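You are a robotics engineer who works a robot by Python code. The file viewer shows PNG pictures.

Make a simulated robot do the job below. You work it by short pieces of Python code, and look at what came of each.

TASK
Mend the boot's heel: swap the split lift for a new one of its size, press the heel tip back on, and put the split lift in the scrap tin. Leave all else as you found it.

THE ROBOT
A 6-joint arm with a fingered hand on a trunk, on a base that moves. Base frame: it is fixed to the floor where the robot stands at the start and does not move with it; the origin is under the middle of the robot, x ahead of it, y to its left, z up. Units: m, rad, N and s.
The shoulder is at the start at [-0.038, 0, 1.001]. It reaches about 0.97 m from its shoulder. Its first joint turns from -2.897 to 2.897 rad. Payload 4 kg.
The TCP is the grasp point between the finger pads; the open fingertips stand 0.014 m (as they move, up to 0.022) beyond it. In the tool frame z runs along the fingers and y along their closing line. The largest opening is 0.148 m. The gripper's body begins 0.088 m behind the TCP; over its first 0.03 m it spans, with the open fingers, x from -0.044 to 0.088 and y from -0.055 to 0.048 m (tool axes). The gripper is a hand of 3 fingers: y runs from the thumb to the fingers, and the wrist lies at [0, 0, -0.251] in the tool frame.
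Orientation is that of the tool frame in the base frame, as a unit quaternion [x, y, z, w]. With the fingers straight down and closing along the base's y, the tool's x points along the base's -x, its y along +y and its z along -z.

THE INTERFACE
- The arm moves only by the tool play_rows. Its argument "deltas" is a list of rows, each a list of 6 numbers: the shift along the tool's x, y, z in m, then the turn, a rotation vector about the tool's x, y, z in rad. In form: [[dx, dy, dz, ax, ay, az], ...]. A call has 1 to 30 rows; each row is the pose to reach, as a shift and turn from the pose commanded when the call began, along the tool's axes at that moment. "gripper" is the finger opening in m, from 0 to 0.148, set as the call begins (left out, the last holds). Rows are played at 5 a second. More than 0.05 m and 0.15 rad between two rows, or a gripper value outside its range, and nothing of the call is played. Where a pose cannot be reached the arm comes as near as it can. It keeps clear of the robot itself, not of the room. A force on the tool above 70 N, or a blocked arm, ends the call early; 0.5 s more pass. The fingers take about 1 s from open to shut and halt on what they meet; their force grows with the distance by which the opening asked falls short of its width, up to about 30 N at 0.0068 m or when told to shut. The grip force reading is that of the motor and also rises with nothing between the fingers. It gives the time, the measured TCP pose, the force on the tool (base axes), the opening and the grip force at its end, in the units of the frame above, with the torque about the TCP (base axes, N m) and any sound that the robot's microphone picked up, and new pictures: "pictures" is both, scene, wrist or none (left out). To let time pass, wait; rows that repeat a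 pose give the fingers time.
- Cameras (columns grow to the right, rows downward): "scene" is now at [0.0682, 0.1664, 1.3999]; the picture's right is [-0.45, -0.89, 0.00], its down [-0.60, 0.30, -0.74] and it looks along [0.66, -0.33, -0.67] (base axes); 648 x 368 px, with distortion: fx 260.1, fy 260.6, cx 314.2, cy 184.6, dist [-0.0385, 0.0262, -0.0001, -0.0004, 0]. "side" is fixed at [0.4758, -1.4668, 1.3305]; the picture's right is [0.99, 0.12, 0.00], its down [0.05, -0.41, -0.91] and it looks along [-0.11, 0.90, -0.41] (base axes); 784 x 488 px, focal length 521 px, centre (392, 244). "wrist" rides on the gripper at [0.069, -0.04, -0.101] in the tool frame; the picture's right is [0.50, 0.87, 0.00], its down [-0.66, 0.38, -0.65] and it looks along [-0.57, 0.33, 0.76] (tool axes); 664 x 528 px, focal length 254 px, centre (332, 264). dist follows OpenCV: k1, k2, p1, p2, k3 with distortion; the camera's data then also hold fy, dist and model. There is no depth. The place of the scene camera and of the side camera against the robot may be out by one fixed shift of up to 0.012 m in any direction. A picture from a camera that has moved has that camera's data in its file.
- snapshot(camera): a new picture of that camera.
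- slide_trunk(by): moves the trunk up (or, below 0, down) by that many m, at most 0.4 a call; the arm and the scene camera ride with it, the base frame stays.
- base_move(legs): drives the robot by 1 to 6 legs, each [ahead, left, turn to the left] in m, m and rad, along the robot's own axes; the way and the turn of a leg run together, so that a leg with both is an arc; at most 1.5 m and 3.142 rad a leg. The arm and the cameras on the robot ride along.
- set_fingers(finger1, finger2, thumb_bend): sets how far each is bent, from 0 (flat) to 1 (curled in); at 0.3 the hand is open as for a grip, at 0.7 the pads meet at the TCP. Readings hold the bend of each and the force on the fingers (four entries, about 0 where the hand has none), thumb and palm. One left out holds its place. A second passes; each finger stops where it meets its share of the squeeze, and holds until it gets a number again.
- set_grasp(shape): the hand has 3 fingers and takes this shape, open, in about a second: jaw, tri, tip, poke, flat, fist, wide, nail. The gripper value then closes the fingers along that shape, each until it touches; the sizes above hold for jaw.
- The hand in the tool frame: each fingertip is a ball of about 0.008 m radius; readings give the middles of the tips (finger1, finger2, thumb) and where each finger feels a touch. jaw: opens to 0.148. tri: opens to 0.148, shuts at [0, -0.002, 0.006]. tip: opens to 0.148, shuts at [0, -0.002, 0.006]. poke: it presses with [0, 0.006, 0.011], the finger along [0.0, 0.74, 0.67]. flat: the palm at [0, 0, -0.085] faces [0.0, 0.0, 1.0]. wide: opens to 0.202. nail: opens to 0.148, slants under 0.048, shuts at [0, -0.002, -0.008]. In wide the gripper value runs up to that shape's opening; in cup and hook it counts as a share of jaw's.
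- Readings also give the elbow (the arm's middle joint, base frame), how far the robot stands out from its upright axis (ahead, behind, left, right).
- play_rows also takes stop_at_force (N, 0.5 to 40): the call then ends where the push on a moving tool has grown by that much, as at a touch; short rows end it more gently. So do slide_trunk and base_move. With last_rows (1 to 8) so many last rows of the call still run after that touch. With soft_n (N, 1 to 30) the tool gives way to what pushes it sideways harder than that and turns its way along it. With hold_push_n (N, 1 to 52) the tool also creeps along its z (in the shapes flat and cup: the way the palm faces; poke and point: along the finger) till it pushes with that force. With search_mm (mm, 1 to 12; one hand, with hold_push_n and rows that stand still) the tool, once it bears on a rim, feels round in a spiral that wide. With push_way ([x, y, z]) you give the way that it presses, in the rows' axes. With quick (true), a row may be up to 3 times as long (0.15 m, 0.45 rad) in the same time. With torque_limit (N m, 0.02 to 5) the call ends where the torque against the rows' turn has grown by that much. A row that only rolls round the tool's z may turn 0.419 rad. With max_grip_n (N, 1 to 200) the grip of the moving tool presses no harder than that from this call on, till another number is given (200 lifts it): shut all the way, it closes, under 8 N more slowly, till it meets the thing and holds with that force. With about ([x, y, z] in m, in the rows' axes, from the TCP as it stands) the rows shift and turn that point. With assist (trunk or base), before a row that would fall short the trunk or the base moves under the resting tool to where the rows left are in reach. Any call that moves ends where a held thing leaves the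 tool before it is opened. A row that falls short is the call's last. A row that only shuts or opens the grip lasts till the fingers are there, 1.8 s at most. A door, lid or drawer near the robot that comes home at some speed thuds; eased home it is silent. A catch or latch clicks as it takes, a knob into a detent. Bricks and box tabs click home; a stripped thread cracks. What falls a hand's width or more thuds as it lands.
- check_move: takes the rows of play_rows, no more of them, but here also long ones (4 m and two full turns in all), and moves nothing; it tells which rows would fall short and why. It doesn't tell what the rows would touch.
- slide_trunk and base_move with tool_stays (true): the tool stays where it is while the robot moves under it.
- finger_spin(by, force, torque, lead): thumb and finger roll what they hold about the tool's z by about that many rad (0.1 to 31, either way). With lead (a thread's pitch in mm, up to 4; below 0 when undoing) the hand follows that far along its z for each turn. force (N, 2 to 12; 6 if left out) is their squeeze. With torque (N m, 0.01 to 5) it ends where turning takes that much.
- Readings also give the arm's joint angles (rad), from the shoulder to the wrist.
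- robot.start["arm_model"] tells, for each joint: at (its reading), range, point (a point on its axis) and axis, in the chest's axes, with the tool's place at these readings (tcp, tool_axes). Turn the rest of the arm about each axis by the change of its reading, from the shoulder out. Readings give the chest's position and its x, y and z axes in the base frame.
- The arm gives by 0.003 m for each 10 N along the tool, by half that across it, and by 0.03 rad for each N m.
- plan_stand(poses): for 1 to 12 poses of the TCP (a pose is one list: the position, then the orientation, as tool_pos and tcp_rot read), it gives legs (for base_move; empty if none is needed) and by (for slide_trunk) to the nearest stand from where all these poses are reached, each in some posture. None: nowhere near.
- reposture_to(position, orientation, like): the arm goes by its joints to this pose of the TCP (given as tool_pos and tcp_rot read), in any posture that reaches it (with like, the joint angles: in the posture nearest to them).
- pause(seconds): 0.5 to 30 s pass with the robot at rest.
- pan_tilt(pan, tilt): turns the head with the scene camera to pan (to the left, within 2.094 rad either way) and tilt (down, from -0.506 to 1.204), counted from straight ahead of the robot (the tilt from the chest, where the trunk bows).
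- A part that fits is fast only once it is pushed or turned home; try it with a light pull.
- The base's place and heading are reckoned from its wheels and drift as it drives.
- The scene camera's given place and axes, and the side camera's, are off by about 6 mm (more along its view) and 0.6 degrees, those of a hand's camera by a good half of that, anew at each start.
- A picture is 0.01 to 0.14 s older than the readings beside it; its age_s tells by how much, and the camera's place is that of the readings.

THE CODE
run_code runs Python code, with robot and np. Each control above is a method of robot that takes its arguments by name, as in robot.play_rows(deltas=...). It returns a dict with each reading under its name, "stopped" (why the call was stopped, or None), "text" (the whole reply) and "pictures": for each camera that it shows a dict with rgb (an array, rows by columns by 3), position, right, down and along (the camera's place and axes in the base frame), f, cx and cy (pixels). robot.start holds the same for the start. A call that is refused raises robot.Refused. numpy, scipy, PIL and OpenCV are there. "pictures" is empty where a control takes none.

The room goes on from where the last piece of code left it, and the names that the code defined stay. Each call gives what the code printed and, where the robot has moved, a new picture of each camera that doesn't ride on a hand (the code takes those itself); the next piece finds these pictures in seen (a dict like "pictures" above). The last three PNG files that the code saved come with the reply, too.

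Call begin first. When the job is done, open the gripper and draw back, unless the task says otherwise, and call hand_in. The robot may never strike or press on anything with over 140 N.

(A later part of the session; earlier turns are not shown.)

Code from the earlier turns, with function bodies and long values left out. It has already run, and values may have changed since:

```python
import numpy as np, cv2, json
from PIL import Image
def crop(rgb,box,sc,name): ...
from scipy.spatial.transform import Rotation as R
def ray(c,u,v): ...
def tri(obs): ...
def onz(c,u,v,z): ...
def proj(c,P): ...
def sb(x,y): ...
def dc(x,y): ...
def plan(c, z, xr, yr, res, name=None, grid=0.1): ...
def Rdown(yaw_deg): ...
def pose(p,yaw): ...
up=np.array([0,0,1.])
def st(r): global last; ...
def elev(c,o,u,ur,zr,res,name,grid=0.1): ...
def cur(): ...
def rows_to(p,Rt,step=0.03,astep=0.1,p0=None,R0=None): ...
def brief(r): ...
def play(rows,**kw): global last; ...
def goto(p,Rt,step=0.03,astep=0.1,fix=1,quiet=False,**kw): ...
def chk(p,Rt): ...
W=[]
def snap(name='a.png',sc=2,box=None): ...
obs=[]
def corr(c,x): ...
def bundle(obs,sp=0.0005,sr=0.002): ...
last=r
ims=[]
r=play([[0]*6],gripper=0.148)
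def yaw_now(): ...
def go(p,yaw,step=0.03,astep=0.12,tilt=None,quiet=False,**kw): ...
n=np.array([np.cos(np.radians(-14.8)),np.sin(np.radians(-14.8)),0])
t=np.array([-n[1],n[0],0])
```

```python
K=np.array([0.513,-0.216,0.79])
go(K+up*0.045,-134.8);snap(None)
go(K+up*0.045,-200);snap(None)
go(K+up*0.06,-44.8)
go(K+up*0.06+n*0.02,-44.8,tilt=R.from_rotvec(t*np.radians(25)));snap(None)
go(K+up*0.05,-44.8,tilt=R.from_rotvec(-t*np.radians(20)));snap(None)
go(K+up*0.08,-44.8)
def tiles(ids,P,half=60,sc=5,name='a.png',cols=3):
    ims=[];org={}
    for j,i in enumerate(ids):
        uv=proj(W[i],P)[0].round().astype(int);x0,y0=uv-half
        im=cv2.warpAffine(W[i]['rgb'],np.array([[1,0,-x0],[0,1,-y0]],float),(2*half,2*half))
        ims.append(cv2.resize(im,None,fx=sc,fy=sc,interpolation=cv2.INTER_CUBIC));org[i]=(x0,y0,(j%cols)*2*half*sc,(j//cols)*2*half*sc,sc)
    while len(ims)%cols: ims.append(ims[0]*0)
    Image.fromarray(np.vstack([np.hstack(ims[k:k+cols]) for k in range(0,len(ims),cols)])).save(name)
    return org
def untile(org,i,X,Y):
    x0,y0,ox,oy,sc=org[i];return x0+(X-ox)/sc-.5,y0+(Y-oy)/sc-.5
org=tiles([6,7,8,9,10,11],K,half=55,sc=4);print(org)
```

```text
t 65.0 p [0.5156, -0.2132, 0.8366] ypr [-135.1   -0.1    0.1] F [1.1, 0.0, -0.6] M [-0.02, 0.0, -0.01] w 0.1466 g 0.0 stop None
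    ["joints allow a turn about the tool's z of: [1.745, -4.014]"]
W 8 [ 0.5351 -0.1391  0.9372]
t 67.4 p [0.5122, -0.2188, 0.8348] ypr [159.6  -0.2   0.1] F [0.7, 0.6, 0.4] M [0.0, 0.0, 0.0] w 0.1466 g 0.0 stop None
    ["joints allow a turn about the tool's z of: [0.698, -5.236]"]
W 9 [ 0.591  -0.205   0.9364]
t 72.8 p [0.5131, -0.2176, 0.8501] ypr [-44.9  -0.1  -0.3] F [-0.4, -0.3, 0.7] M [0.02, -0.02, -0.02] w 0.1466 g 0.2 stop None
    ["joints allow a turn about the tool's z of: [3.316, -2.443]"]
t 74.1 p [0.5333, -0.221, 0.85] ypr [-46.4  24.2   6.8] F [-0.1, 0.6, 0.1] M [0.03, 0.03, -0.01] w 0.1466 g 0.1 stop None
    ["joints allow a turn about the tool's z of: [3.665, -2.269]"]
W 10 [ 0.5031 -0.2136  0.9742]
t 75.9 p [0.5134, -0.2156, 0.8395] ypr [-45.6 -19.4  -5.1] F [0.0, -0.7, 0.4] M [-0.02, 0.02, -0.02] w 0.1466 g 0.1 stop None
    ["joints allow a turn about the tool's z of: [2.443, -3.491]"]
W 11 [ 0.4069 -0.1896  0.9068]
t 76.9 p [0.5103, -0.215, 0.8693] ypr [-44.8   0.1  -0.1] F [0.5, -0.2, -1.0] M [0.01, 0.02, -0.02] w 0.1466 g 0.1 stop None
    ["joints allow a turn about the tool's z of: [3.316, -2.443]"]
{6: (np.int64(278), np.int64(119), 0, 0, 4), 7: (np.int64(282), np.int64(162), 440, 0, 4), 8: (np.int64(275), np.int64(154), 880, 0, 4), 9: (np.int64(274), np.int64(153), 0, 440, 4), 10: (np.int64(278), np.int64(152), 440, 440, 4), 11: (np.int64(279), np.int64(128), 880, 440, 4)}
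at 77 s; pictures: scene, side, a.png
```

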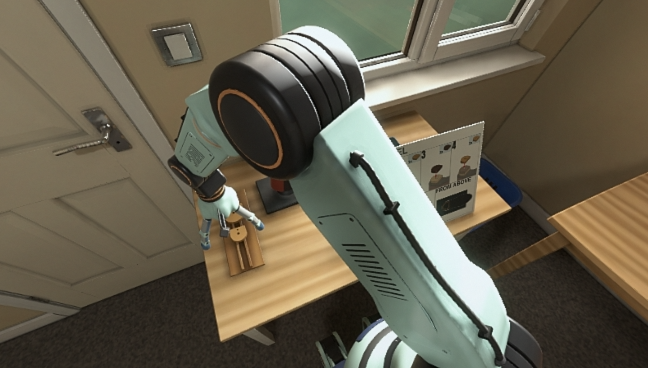

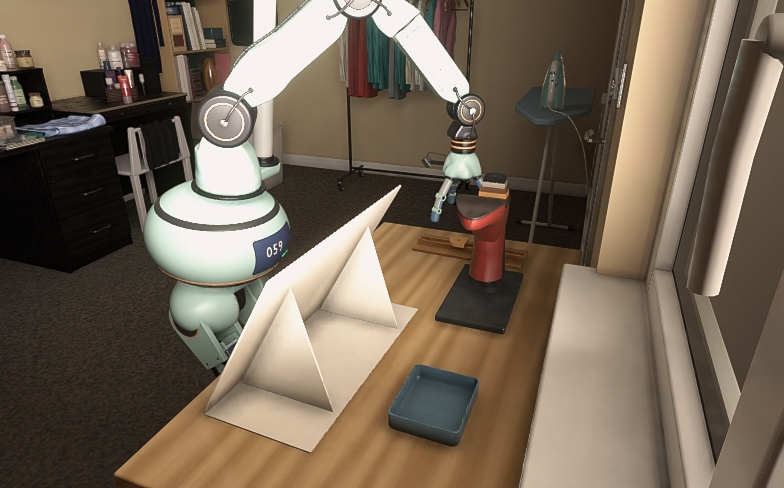

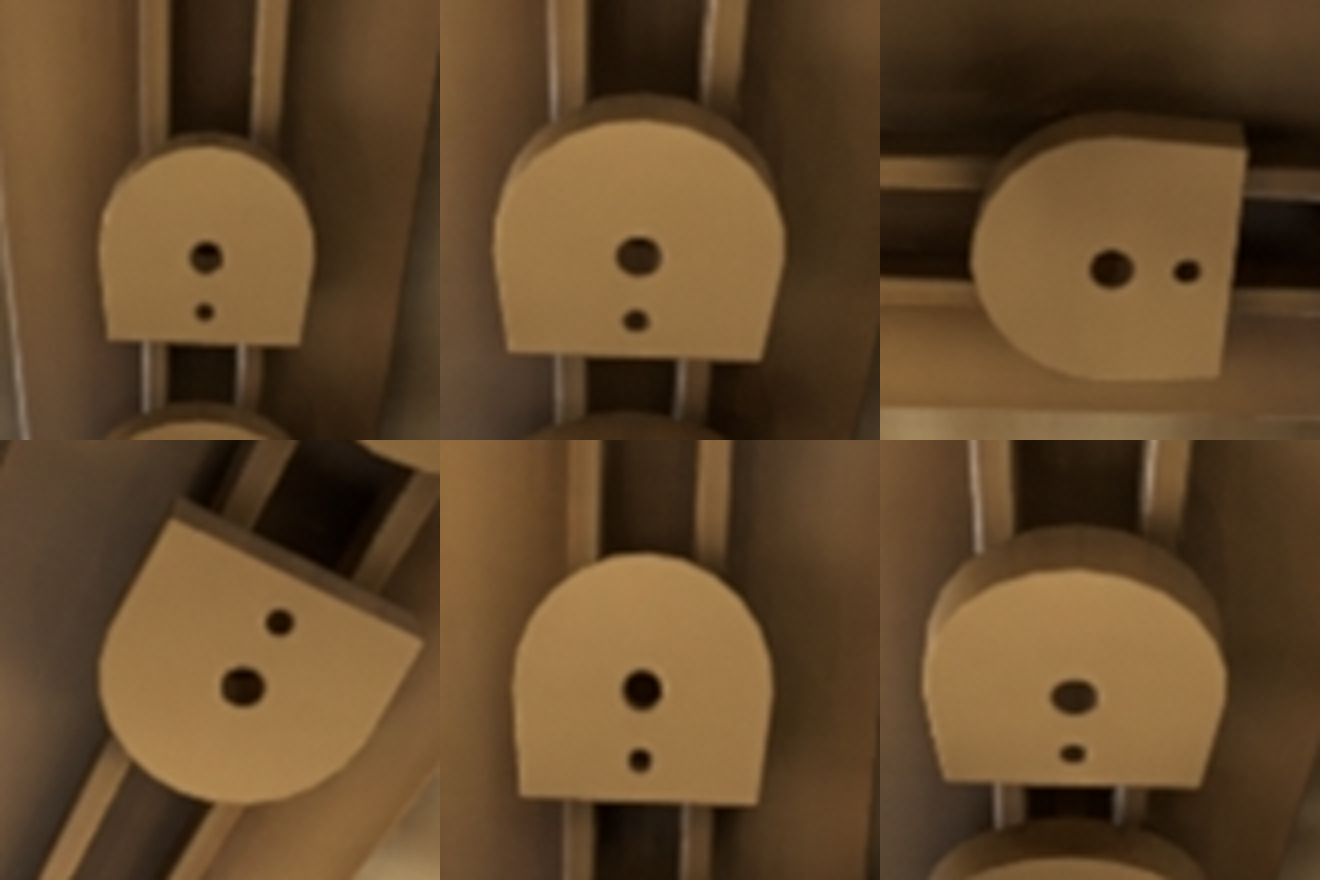

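```python
raw2={6:dict(h=(206,257),s=(205,312),cm=(109,339),cp=(300,346)),
7:dict(h=(639,256),s=(636,321),cm=(508,351),cp=(761,361)),
8:dict(h=(1112,269),s=(1186,271),cp=(1247,149),cm=(1220,375),cbp=(1243,122)),
9:dict(h=(243,687),s=(280,623),cp=(423,641),cm=(172,518),cbm=(182,497),cbp=(421,614)),
10:dict(h=(642,690),s=(640,760),cm=(520,796),cp=(757,805)),
11:dict(h=(1074,697),s=(1073,753),cm=(945,779),cp=(1200,788))}
obs2=[(i,k,*untile(org,i,*xy)) for i in raw2 for k,xy in raw2[i].items() if k!='cbm']
big=[(6,'H',655/2-.5,500/2-.5),(7,'H',657/2-.5,602/2-.5),(6,'Cm',602/2-.5,538/2-.5),(7,'Cm',590/2-.5,640/2-.5),(6,'Cp',709/2-.5,541/2-.5),(7,'Cp',722/2-.5,644/2-.5)]
cal,PT=bundle(obs+obs2+big)
for k,v in PT.items(): print(k,v,round(v@n,4),round(v@t,4))
for a,b in [('tp','tm'),('pp','pm'),('np_','nm'),('cp','cm'),('Cp','Cm'),('s','h')]:
    d=PT[a]-PT[b];print(a,np.linalg.norm(d),np.degrees(np.arctan2(d[1],d[0])))
print(np.array([c['tool'][1].inv().apply(c['position']-c['tool'][0]) for c in W]))
def plan2(c,z,P,half,res,name=None,grid=0.01,ax=None):
    # up = +n, left = +t ; labels are n,t coordinates
    cn,ct=P@n,P@t
    a=np.arange(cn+half,cn-half,-res);b=np.arange(ct+half,ct-half,-res)
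    A,B=np.meshgrid(a,b,indexing='ij')
    Q=A.reshape(-1,1)*n+B.reshape(-1,1)*t+z*up
    uv=proj(c,Q).astype(np.float32).reshape(A.shape+(2,))
    im=cv2.remap(c['rgb'],uv[...,0],uv[...,1],cv2.INTER_CUBIC)
    im=(255*(im/255.)**0.7).astype(np.uint8)
    if grid:
        ov=im.copy()
        for x in np.arange(np.ceil((cn-half)/grid)*grid,cn+half,grid):
            k=int(round((cn+half-x)/res));cv2.line(ov,(0,k),(im.shape[1],k),(0,255,255),1);cv2.putText(im,'%.0f'%(x*1000),(2,k-2),0,0.45,(255,255,0),1);cv2.putText(ov,'%.0f'%(x*1000),(2,k-2),0,0.45,(255,255,0),1)
        for y in np.arange(np.ceil((ct-half)/grid)*grid,ct+half,grid):
            k=int(round((ct+half-y)/res));cv2.line(ov,(k,0),(k,im.shape[0]),(0,255,255),1);cv2.putText(im,'%.0f'%(y*1000),(k+2,12),0,0.45,(255,255,0),1);cv2.putText(ov,'%.0f'%(y*1000),(k+2,12),0,0.45,(255,255,0),1)
        im=cv2.addWeighted(im,0.6,ov,0.4,0)
    if name: Image.fromarray(im).save(name)
    return im
Image.fromarray(np.hstack([plan2(corr(W[10],cal),PT['h'][2],PT['h'],0.03,0.0001),plan2(corr(W[3],cal),PT['a3'][2],PT['a3'],0.03,0.0001)])).save('a.png')
plan2(corr(W[6],cal),PT['h'][2]-0.009,PT['h'],0.16,0.0003,'b.png',0.02);
```

```text
rms px 4.884649340171063 cal [-0.0046 -0.0061  0.1206  0.339   0.1804  0.1574]
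[[-0.0003  0.0007  0.002  -0.007  -0.0056 -0.0053]
 [-0.0014  0.0025 -0.0022 -0.0003 -0.0026 -0.0101]
 [ 0.     -0.0006  0.0011 -0.0006 -0.0013  0.0003]
 [ 0.0001 -0.0001  0.0013 -0.0082 -0.0041  0.0049]
 [-0.0089 -0.0018  0.006  -0.0075 -0.0037 -0.0028]
 [ 0.0059  0.0111 -0.0058  0.0106 -0.0029  0.0023]
 [ 0.0032 -0.0021  0.0029  0.0461 -0.0385 -0.0108]
 [-0.001  -0.0081  0.0087  0.0154  0.073   0.0433]
 [ 0.0001 -0.0062 -0.0045 -0.0184  0.0132 -0.0111]
 [ 0.0022  0.0045 -0.0061  0.0242  0.0013  0.0144]]
sd cal [0.0002 0.0006 0.0008 0.0024 0.0037 0.0043] sd P0 [0.0014 0.0006 0.0026]
Cm [ 0.5707 -0.2306  0.7477] 0.6107 -0.0772
Cp [ 0.5798 -0.2021  0.756 ] 0.6122 -0.0473
H [ 0.5535 -0.2141  0.7727] 0.5898 -0.0656
a1 [ 0.5723 -0.4191  1.0396] 0.6604 -0.259
a3 [ 0.5726 -0.4181  1.0397] 0.6604 -0.2579
a5 [ 0.573  -0.4171  1.0397] 0.6605 -0.2569
cbp [ 0.5175 -0.2117  0.8285] 0.5544 -0.0725
cm [ 0.5186 -0.2166  0.8143] 0.5567 -0.077
cp [ 0.5175 -0.2121  0.8279] 0.5545 -0.0728
e1m [ 0.5711 -0.4183  1.0394] 0.659 -0.2585
e1p [ 0.5737 -0.4191  1.0397] 0.6617 -0.2587
e5m [ 0.5718 -0.4163  1.0395] 0.6591 -0.2564
e5p [ 0.5744 -0.4171  1.0399] 0.6619 -0.2566
h [ 0.5166 -0.2137  0.8223] 0.554 -0.0747
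nm [ 0.5672 -0.4197  1.0354] 0.6556 -0.2609
np_ [ 0.5747 -0.4226  1.0367] 0.6636 -0.2618
pbm [ 0.5684 -0.4194  1.0369] 0.6567 -0.2603
pbp [ 0.5744 -0.4217  1.0376] 0.6631 -0.261
pm [ 0.5688 -0.4194  1.0382] 0.6571 -0.2602
pp [ 0.5744 -0.4213  1.0389] 0.663 -0.2606
s [ 0.5173 -0.2138  0.823 ] 0.5547 -0.0746
tbm [ 0.5693 -0.4193  1.0385] 0.6575 -0.26
tbp [ 0.5743 -0.4209  1.039 ] 0.6628 -0.2603
tm [ 0.5697 -0.4192  1.0391] 0.6579 -0.2598
tp [ 0.5742 -0.4207  1.0397] 0.6627 -0.26
tp 0.0048210752587054175 -17.442723397383023
pp 0.0059716469076817056 -18.10192460570317
np_ 0.008201526699354181 -21.046800476119486
cp 0.01440076874152721 103.19128327110201
Cp 0.031096134917320457 72.16560964727074
s 0.000966370311150086 -8.67261920420256
[[ 0.0663 -0.0394 -0.1019]
 [ 0.067  -0.0396 -0.1   ]
 [ 0.0675 -0.0398 -0.1014]
 [ 0.0694 -0.0389 -0.1013]
 [ 0.0681 -0.0398 -0.1023]
 [ 0.0687 -0.0403 -0.102 ]
 [ 0.0671 -0.04   -0.1022]
 [ 0.068  -0.0403 -0.1012]
 [ 0.0664 -0.0388 -0.1004]
 [ 0.0694 -0.0407 -0.1012]
 [ 0.0696 -0.041  -0.0993]
 [ 0.0684 -0.0414 -0.1008]]
at 77 s; pictures: a.png, b.png
```

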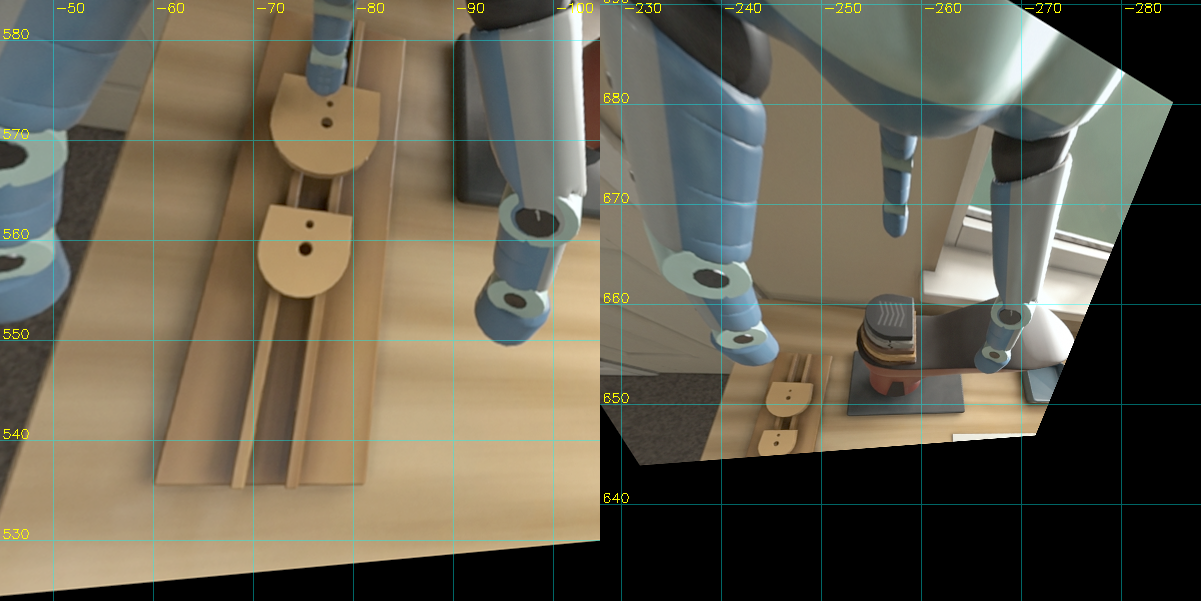

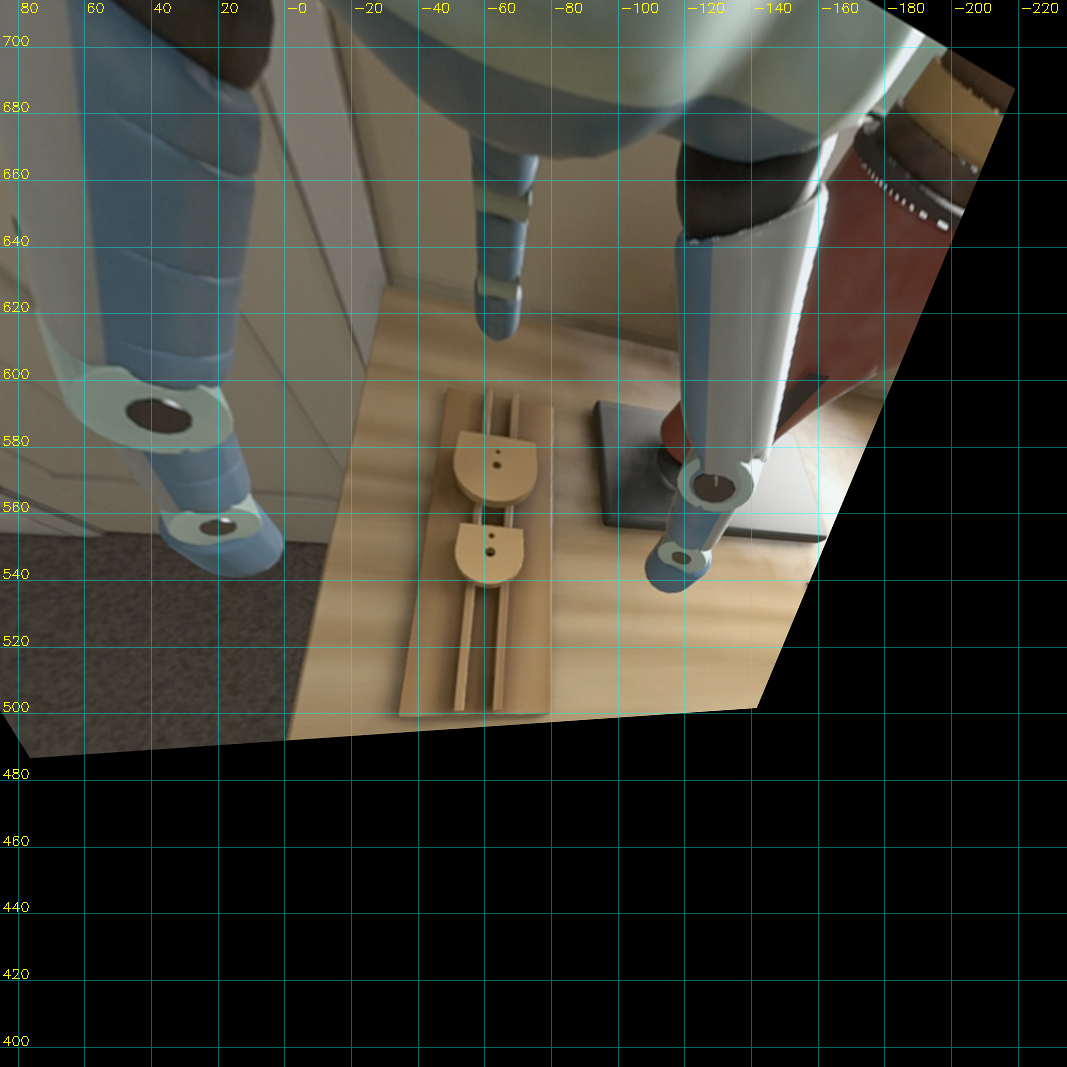

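```python
raw2[9]=dict(h=(243,687),s=(280,623),cm=(423,641),cp=(172,518),cbp=(182,497))
obs2=[(i,k,*untile(org,i,*xy)) for i in raw2 for k,xy in raw2[i].items()]
cal,PT=bundle(obs+obs2+big)
for k,v in PT.items(): print(k,v,round(v@n,4),round(v@t,4))
for a,b in [('tp','tm'),('pp','pm'),('np_','nm'),('cp','cm'),('Cp','Cm'),('s','h')]:
    d=PT[a]-PT[b];print(a,np.linalg.norm(d),np.degrees(np.arctan2(d[1],d[0])))
Image.fromarray(np.hstack([plan2(corr(W[10],cal),PT['h'][2],PT['h'],0.03,0.0001),plan2(corr(W[3],cal),PT['a3'][2],PT['a3'],0.03,0.0001)])).save('a.png')
plan2(corr(W[6],cal),PT['h'][2]-0.009,PT['h'],0.16,0.0003,'b.png',0.02);
```

```text
rms px 0.20944315900365407 cal [-0.0009 -0.0025 -0.0047  0.0047  0.0021  0.0026]
[[-0.0001  0.0001  0.0002 -0.0006 -0.     -0.0003]
 [-0.0007 -0.     -0.0001  0.0001 -0.0015 -0.0004]
 [ 0.0001 -0.0004 -0.0001  0.001   0.0004  0.0004]
 [-0.0001  0.0003 -0.     -0.0008 -0.0003  0.0005]
 [-0.0001 -0.0008 -0.0001  0.0031 -0.0007  0.0006]
 [ 0.0002 -0.0001 -0.      0.0002  0.001  -0.0005]
 [ 0.     -0.0001  0.      0.0002 -0.0001  0.0001]
 [ 0.0004  0.0002 -0.0002 -0.0003  0.0012 -0.    ]
 [-0.0001  0.0003  0.0001 -0.001  -0.0003 -0.0001]
 [ 0.0003  0.0004  0.0001 -0.0011  0.0008  0.0001]]
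sd cal [0.0007 0.0011 0.0024 0.004  0.0041 0.0044] sd P0 [0.0029 0.0015 0.003 ]
Cm [ 0.6052 -0.2789  0.7867] 0.6563 -0.1151
Cp [ 0.6225 -0.2201  0.7876] 0.6581 -0.0537
H [ 0.5849 -0.2414  0.7891] 0.6271 -0.084
a1 [ 0.5745 -0.4292  1.0244] 0.6651 -0.2682
a3 [ 0.5768 -0.4207  1.0245] 0.6652 -0.2593
a5 [ 0.579  -0.4122  1.0245] 0.6651 -0.2506
cbp [ 0.5392 -0.2054  0.7799] 0.5738 -0.0608
cm [ 0.5265 -0.2467  0.7901] 0.572 -0.104
cp [ 0.5393 -0.2045  0.7908] 0.5737 -0.0599
e1m [ 0.5643 -0.4232  1.024 ] 0.6537 -0.265
e1p [ 0.5865 -0.429   1.0243] 0.6766 -0.265
e5m [ 0.5687 -0.4063  1.0241] 0.6537 -0.2476
e5p [ 0.5911 -0.4121  1.0243] 0.6768 -0.2475
h [ 0.5135 -0.2198  0.7903] 0.5526 -0.0813
nm [ 0.545  -0.436   0.9956] 0.6383 -0.2823
np_ [ 0.5962 -0.4498  0.9976] 0.6913 -0.2826
pbm [ 0.551  -0.4332  1.0046] 0.6434 -0.2781
pbp [ 0.5934 -0.4448  1.0052] 0.6874 -0.2785
pm [ 0.5508 -0.4328  1.0141] 0.6431 -0.2778
pp [ 0.5934 -0.4442  1.0149] 0.6872 -0.2779
s [ 0.5256 -0.2234  0.7904] 0.5653 -0.0818
tbm [ 0.5536 -0.4317  1.0159] 0.6455 -0.276
tbp [ 0.592  -0.442   1.0163] 0.6852 -0.2761
tm [ 0.5535 -0.4315  1.0235] 0.6454 -0.2758
tp [ 0.5918 -0.4416  1.024 ] 0.6849 -0.2758
tp 0.03954679650796044 -14.778792366213233
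pp 0.04408101123485303 -14.937540798750993
np_ 0.053052702431491405 -15.169436248188298
cp 0.04413018921916299 73.06604434968223
Cp 0.06136685705066239 73.5760140744222
s 0.012689627078003593 -16.710833808866273
at 77 s; pictures: a.png, b.png
```

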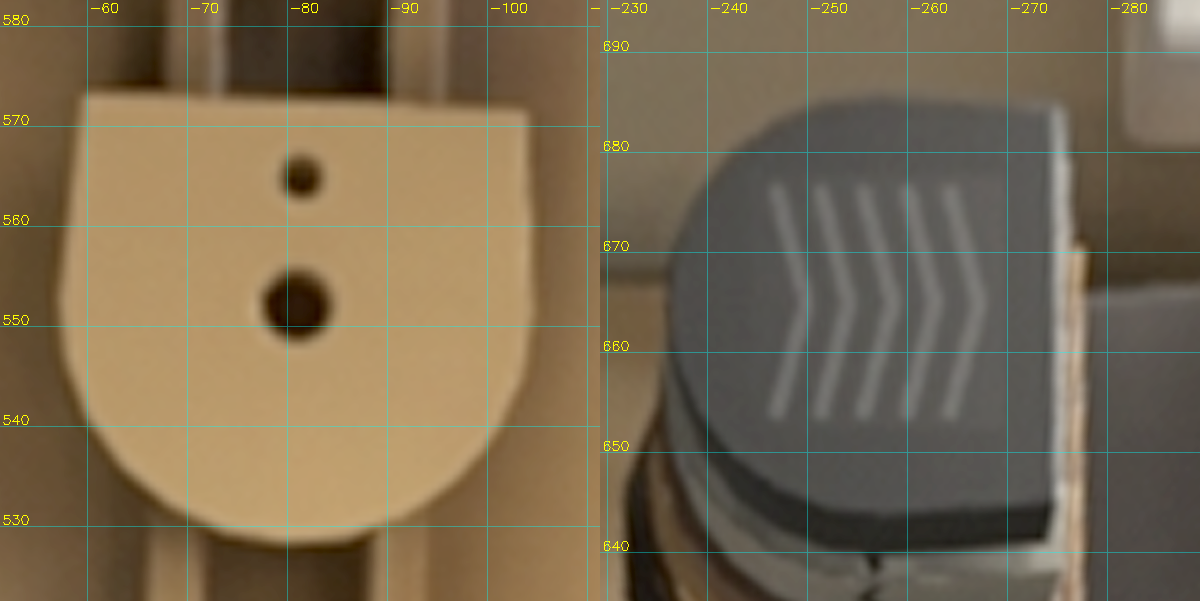

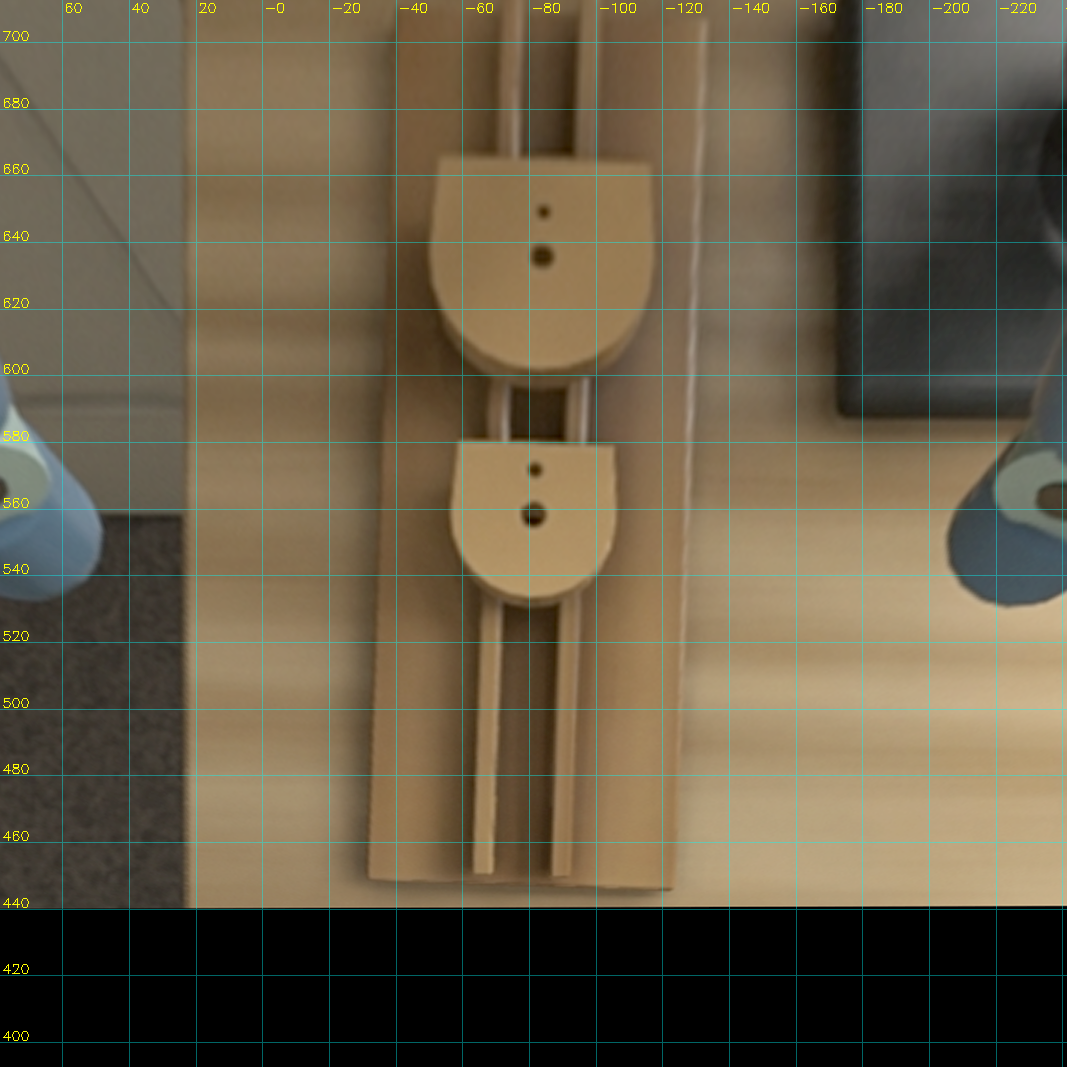

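```python
# compare: camera poses rebuilt from tool readings
offs=np.array([c['tool'][1].inv().apply(c['position']-c['tool'][0]) for c in W]);CO=offs.mean(0)
def Rcam(c):
    U,_,Vt=np.linalg.svd(np.stack([c['right'],c['down'],c['along']],1));return R.from_matrix(U@Vt)
rel=R.concatenate([c['tool'][1].inv()*Rcam(c) for c in W]);CR=rel.mean();print(CO,(CR.inv()*rel).as_rotvec().std(0))
Wsave=list(W)
for i,c in enumerate(Wsave):
    d=dict(c);d['position']=c['tool'][0]+c['tool'][1].apply(CO);d['right'],d['down'],d['along']=(c['tool'][1]*CR).as_matrix().T;W[i]=d
calT,PTT=bundle(obs+obs2+big,0.001,0.003);print(np.linalg.norm(PTT['cp']-PTT['cm']),PTT['a3'],PTT['h'])
W[:]=Wsave
calC,PTC=bundle(obs+obs2+big,0.001,0.003);print(np.linalg.norm(PTC['cp']-PTC['cm']),PTC['a3'],PTC['h'])
```

```text
[ 0.068  -0.04   -0.1012] [0.0018 0.0016 0.0016]
rms px 0.20416331973415477 cal [-0.0006 -0.0045 -0.0026  0.0012  0.0021  0.0018]
[[-0.0004 -0.      0.0006 -0.0007  0.0001 -0.0004]
 [ 0.0001 -0.0003 -0.0001  0.0006  0.0008 -0.0005]
 [-0.0001  0.     -0.0001 -0.     -0.0001  0.0006]
 [ 0.0005  0.0003 -0.0004 -0.0004  0.0006  0.0013]
 [-0.0001  0.0003  0.0004 -0.0009 -0.0006  0.0005]
 [ 0.0003  0.0003 -0.     -0.0004  0.0009 -0.0004]
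 [-0.0001  0.0007  0.0007 -0.0013 -0.0007  0.0004]
 [-0.0004 -0.0003 -0.0012  0.0011 -0.0002 -0.0006]
 [ 0.0001 -0.0009  0.0002  0.0015  0.0002 -0.0002]
 [-0.0001 -0.0006 -0.0003  0.0009 -0.0003 -0.0002]]
sd cal [0.0008 0.0014 0.0026 0.0042 0.0043 0.0045] sd P0 [0.0032 0.0017 0.0036]
0.043750194855247886 [ 0.5765 -0.4211  1.0223] [ 0.5137 -0.2192  0.7894]
rms px 0.20024033804333485 cal [-0.0008 -0.003  -0.0032  0.0024  0.0021  0.002 ]
[[-0.0002  0.0001  0.0003 -0.0007  0.0004 -0.0005]
 [-0.0009  0.     -0.0001  0.0002 -0.0007 -0.0006]
 [ 0.0001 -0.0004 -0.0002  0.0006  0.0002  0.0007]
 [-0.0001  0.0004 -0.     -0.0006 -0.0003  0.001 ]
 [-0.     -0.0013 -0.      0.0028 -0.001   0.0012]
 [ 0.0001  0.     -0.      0.      0.0011 -0.0009]
 [ 0.0001 -0.0001  0.0001 -0.0001 -0.0003  0.0003]
 [ 0.0005  0.0004 -0.0006  0.      0.001  -0.0005]
 [-0.0002  0.0003  0.0002 -0.0005 -0.0002 -0.0001]
 [ 0.0004  0.0005  0.     -0.0008  0.0005 -0.    ]]
sd cal [0.0008 0.0014 0.0026 0.0042 0.0043 0.0045] sd P0 [0.0032 0.0018 0.0036]
0.04370128609334307 [ 0.5768 -0.4206  1.0246] [ 0.5135 -0.2198  0.7907]
at 77 s; pictures: none, as the robot has not moved
```

```python
CMD={'p':cur()[0],'R':cur()[1],'k':1}
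def play(rows,upd=True,**kw):
    global last
    r=robot.play_rows(deltas=[list(map(float,x)) for x in rows],**kw);last=r
    pm,Rm=cur()
    if r['stopped'] or 'out of reach' in r['text'] or 'hold_push_n' in kw or 'soft_n' in kw:
        CMD.update(p=pm,R=Rm,k=1)
    else:
        x=np.array(rows[-1],float)
        CMD['p']=CMD['p']+CMD['R'].apply(x[:3]);CMD['R']=CMD['R']*R.from_rotvec(x[3:])
        if upd and np.linalg.norm(r['contact_force'])<2.5 and np.abs(x).max()>0:
            CMD['k']+=1;g=max(1/CMD['k'],0.25 if np.linalg.norm(x[:3])>0.03 else 0.1)
            CMD['p']=CMD['p']+g*(pm-CMD['p']);CMD['R']=CMD['R']*R.from_rotvec(g*(CMD['R'].inv()*Rm).as_rotvec())
    return r
def goto(p,Rt,step=0.03,astep=0.1,fix=0,quiet=False,**kw):
    if not isinstance(Rt,R): Rt=Rdown(Rt)
    for it in range(6):
        rows=rows_to(p,Rt,step,astep,CMD['p'],CMD['R'])
        r=play(rows[:30],**kw)
        if r['stopped'] or 'out of reach' in r['text']: brief(r);return r
        if len(rows)<=30: break
    if not quiet: brief(r)
    return r
def brief(r):
    Rr=R.from_quat(r['tcp_rot']);e=(Rr*R.from_quat([0,1,0,0]).inv()).as_euler('zyx',degrees=True)
    p=np.array(r['tool_pos']);F=np.array(r['contact_force']);q=CMD['p']
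    print('t%.0f ntz %.1f %.1f %.1f (cmd %.1f %.1f %.1f) ypr %.1f %.1f %.1f F(ntz) %.1f %.1f %.1f'%(r['clock'],p@n*1e3,p@t*1e3,p[2]*1e3,q@n*1e3,q@t*1e3,q[2]*1e3,*e,F@n,F@t,F[2]),'M',r['moment'],'w',r['gripper_width'],'g',r['grasp_force'],r['stopped'] or '')
    ex=[l for l in r['text'].split('\n') if not any(l.startswith(k) for k in ['clock','tool_pos','tcp_rot','contact_force','moment','gripper_width','grasp_force','shape','bend','finger forces','fingertips','joint angles','elbow','trunk travel','robot x','stands out','chest','head pan','joints allow'])]
    if ex: print('   ',ex)
def P(a,b,z): return (a*n+b*t+z*up)/1000.
def rel(dn=0,dt=0,dz=0,dyaw=0,step=0.002,hold=0,quiet=False,**kw):
    rows=rows_to(CMD['p']+P(dn,dt,dz),R.from_euler('z',dyaw,degrees=True)*CMD['R'],step,0.05,CMD['p'],CMD['R'])
    rows=rows+[rows[-1]]*hold
    r=play(rows,**kw)
    if not quiet: brief(r)
    return r
go(P(552,-81,1085),-44.8)
go(P(665,-255.3,1085),-134.8,gripper=0.0,max_grip_n=10)
go(P(665,-255.3,1046),-134.8,step=0.015)
print(last['fingertips'])
for i in range(16):
    r=rel(dz=-1,hold=2)
    if r['contact_force'][2]>4: break
print(last['fingertips'],last['finger forces']);snap();
```

```text
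t79 ntz 553.4 -83.2 1083.6 (cmd 552.7 -82.1 1084.3) ypr -44.8 0.1 -0.2 F(ntz) 0.3 -0.7 0.6 M [0.0, 0.02, 0.01] w 0.1466 g 0.0 
t82 ntz 665.1 -254.6 1084.9 (cmd 665.0 -255.1 1085.0) ypr -134.7 0.0 -0.0 F(ntz) 1.4 0.5 -0.1 M [-0.05, 0.0, 0.03] w 0.0847 g 0.1 
t83 ntz 666.0 -254.4 1045.9 (cmd 665.2 -255.1 1046.0) ypr -135.0 0.0 0.1 F(ntz) 0.1 -0.2 0.4 M [0.01, 0.0, 0.0] w 0.0663 g 0.0 
[[0.0188, 0.011, 0.0052], [-0.0191, 0.0109, 0.0062], [-0.0007, -0.0698, 0.0067]]
t85 ntz 667.5 -253.5 1045.7 (cmd 665.7 -254.8 1045.1) ypr -135.0 0.0 -0.0 F(ntz) -0.4 -0.2 -0.7 M [0.03, 0.02, 0.0] w 0.0459 g 0.1 
    ['mean force: [0.4, 0.02, -0.2]']
t86 ntz 666.4 -255.1 1043.2 (cmd 665.8 -254.8 1044.0) ypr -135.0 0.0 -0.0 F(ntz) 0.5 -0.9 0.5 M [-0.04, 0.0, -0.03] w 0.0265 g 0.1 
    ['mean force: [-0.16, 0.14, -0.06]']
t87 ntz 666.4 -255.1 1043.3 (cmd 665.9 -254.9 1043.0) ypr -135.0 0.0 -0.0 F(ntz) 0.2 -0.7 -0.1 M [0.04, 0.0, 0.01] w 0.0052 g 0.1 
    ['mean force: [0.43, 0.09, -0.04]']
t88 ntz 665.4 -253.9 1042.0 (cmd 665.8 -254.8 1042.0) ypr -135.0 0.0 -0.0 F(ntz) -0.2 -0.5 0.6 M [-0.03, 0.01, 0.0] w 0.0003 g 9.9 
    ['mean force: [0.32, -0.18, 0.24]']
t89 ntz 665.6 -253.8 1041.7 (cmd 665.8 -254.6 1041.1) ypr -135.0 0.0 -0.0 F(ntz) 0.1 0.1 -0.3 M [0.01, -0.02, 0.01] w 0.0003 g 10.2 
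    ['mean force: [0.07, -0.22, 0.2]']
t90 ntz 666.3 -255.6 1042.3 (cmd 665.9 -254.7 1040.3) ypr -135.0 0.0 -0.0 F(ntz) 0.5 0.6 0.3 M [-0.01, 0.01, 0.0] w 0.0003 g 10.2 
    ['mean force: [-0.12, 0.27, 0.01]']
t90 ntz 667.0 -253.6 1040.2 (cmd 666.0 -254.6 1039.4) ypr -135.0 0.0 -0.0 F(ntz) -0.1 -0.3 0.3 M [0.03, 0.02, -0.03] w 0.0003 g 10.4 
    ['mean force: [0.14, -0.16, 0.01]']
t91 ntz 666.2 -253.3 1039.2 (cmd 666.0 -254.5 1038.5) ypr -135.0 0.0 -0.0 F(ntz) -0.4 0.3 -0.1 M [-0.02, 0.02, -0.02] w 0.0003 g 10.0 
    ['mean force: [-0.1, -0.09, 0.23]']
t92 ntz 666.4 -251.9 1038.7 (cmd 666.0 -254.2 1037.6) ypr -135.0 -0.1 0.0 F(ntz) 0.4 -0.1 1.3 M [0.0, 0.01, 0.02] w 0.0003 g 10.3 
    ['mean force: [0.5, 0.29, 1.35]']
t92 ntz 666.4 -251.9 1038.7 (cmd 666.0 -254.2 1036.6) ypr -135.0 -0.1 0.0 F(ntz) -0.0 -0.7 3.2 M [0.04, -0.05, 0.01] w 0.0003 g 9.8 
    ['mean force: [0.27, -0.22, 2.85]']
t93 ntz 666.5 -252.0 1038.5 (cmd 666.0 -254.2 1035.6) ypr -134.8 -0.2 0.1 F(ntz) 0.1 1.1 4.6 M [0.02, -0.02, 0.02] w 0.0003 g 10.2 
    ['mean force: [0.65, -0.3, 4.38]']
[[0.0061, 0.0015, 0.0071], [-0.0045, 0.0026, 0.0068], [-0.0002, -0.0088, 0.0058]] [0.1, 0.1, 0.0, 0.0, 0.0, 0.0]
W 12 [ 0.6    -0.3379  1.1397]
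at 93 s; pictures: scene, side, a.png
```

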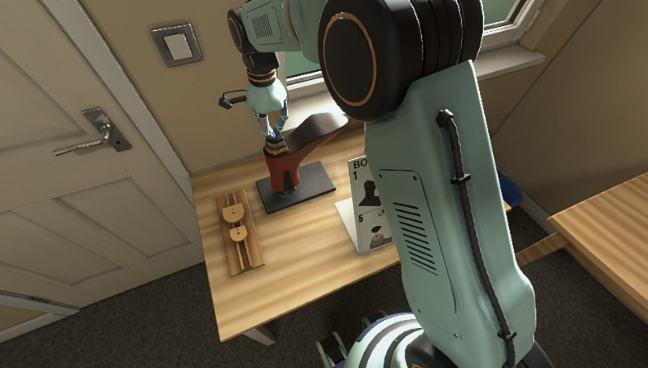

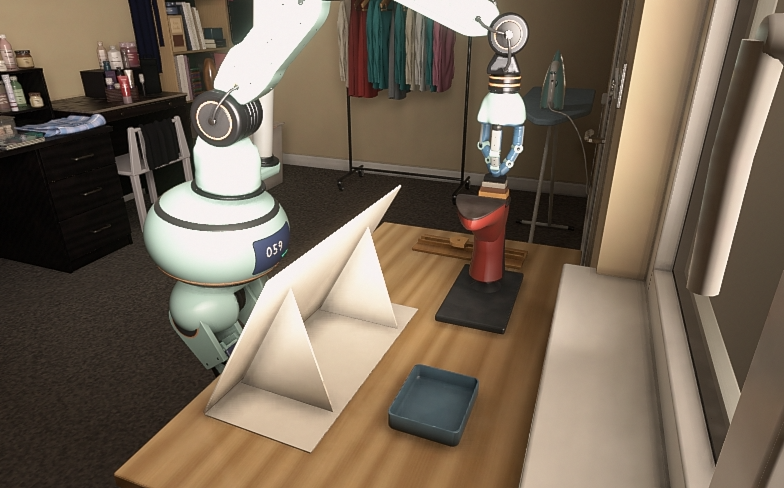

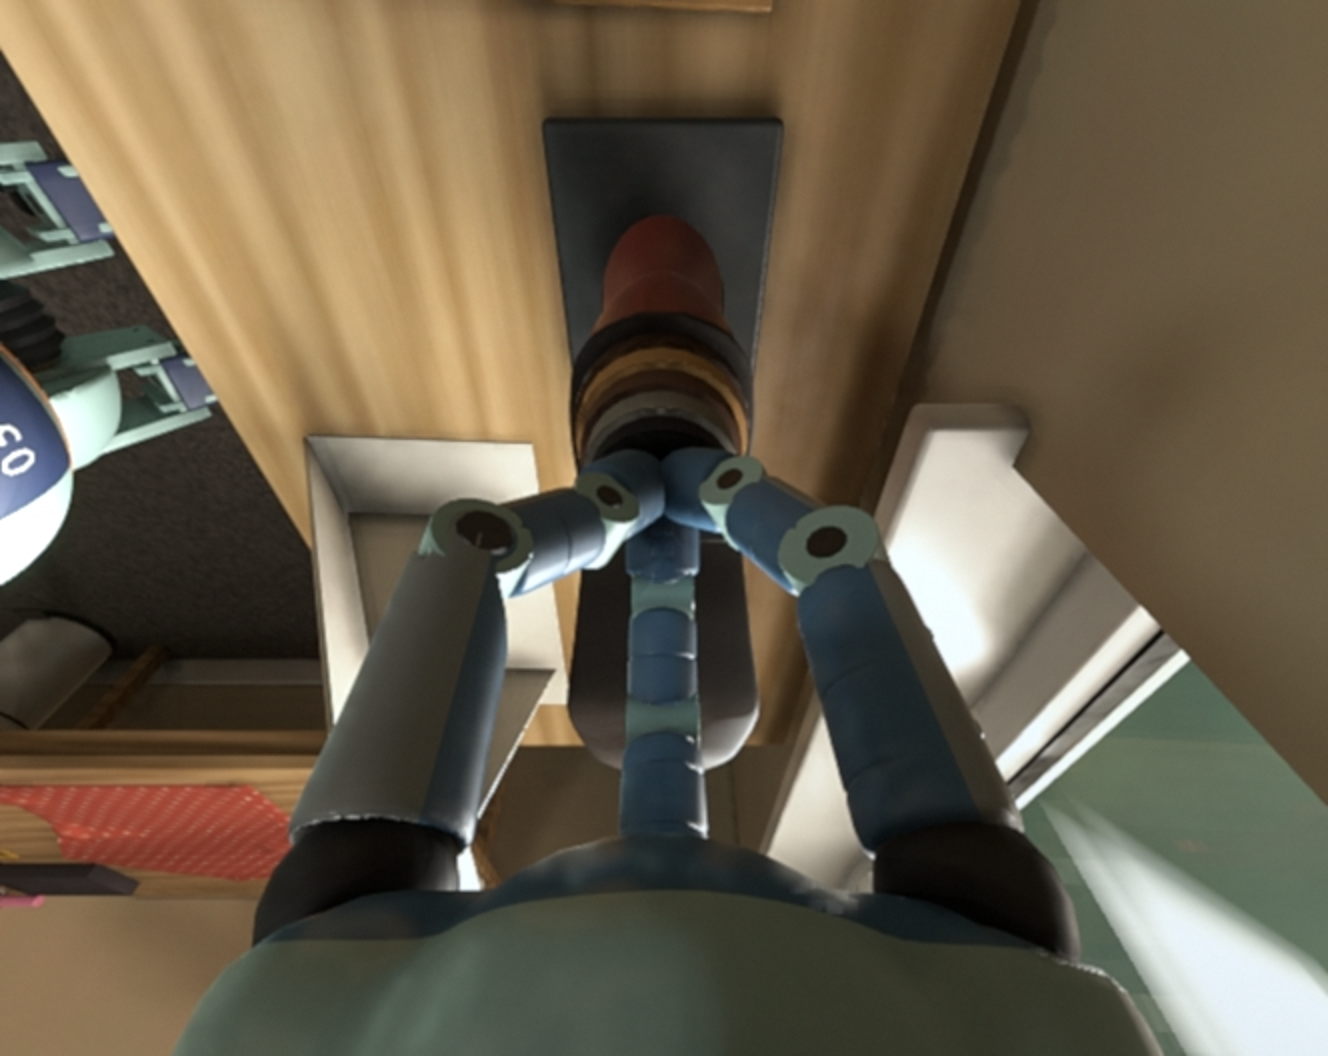

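```python
rel(dz=15,step=0.005)
play([[0]*6]*3,gripper=0.06,max_grip_n=200)
go(P(665.6,-255.2,1050),-14.8)
print(last['fingertips'])
go(P(665.6,-255.2,1038),-14.8,step=0.004)
c=snap('a.png');crop(c['rgb'],(232,150,432,350),5,'b.png')
```

```text
t94 ntz 666.8 -254.1 1051.3 (cmd 666.1 -254.2 1050.7) ypr -134.8 -0.1 0.1 F(ntz) -0.4 0.4 -0.2 M [0.0, 0.01, 0.02] w 0.0003 g 9.8 
t99 ntz 666.0 -256.3 1050.4 (cmd 665.6 -255.3 1050.0) ypr -14.5 -0.3 0.2 F(ntz) 0.1 -0.5 -1.5 M [-0.01, -0.03, -0.02] w 0.0597 g 0.0 
[[0.0329, 0.0187, 0.006], [-0.0332, 0.0199, 0.0053], [-0.0004, -0.0373, 0.0064]]
t100 ntz 666.4 -255.3 1039.8 (cmd 665.7 -255.2 1038.2) ypr -14.6 -0.3 0.2 F(ntz) -1.0 0.3 0.2 M [-0.01, 0.02, 0.0] w 0.0597 g 0.1 
W 13 [ 0.5016 -0.4385  1.1401]
at 100 s; pictures: scene, side, a.png, b.png
```

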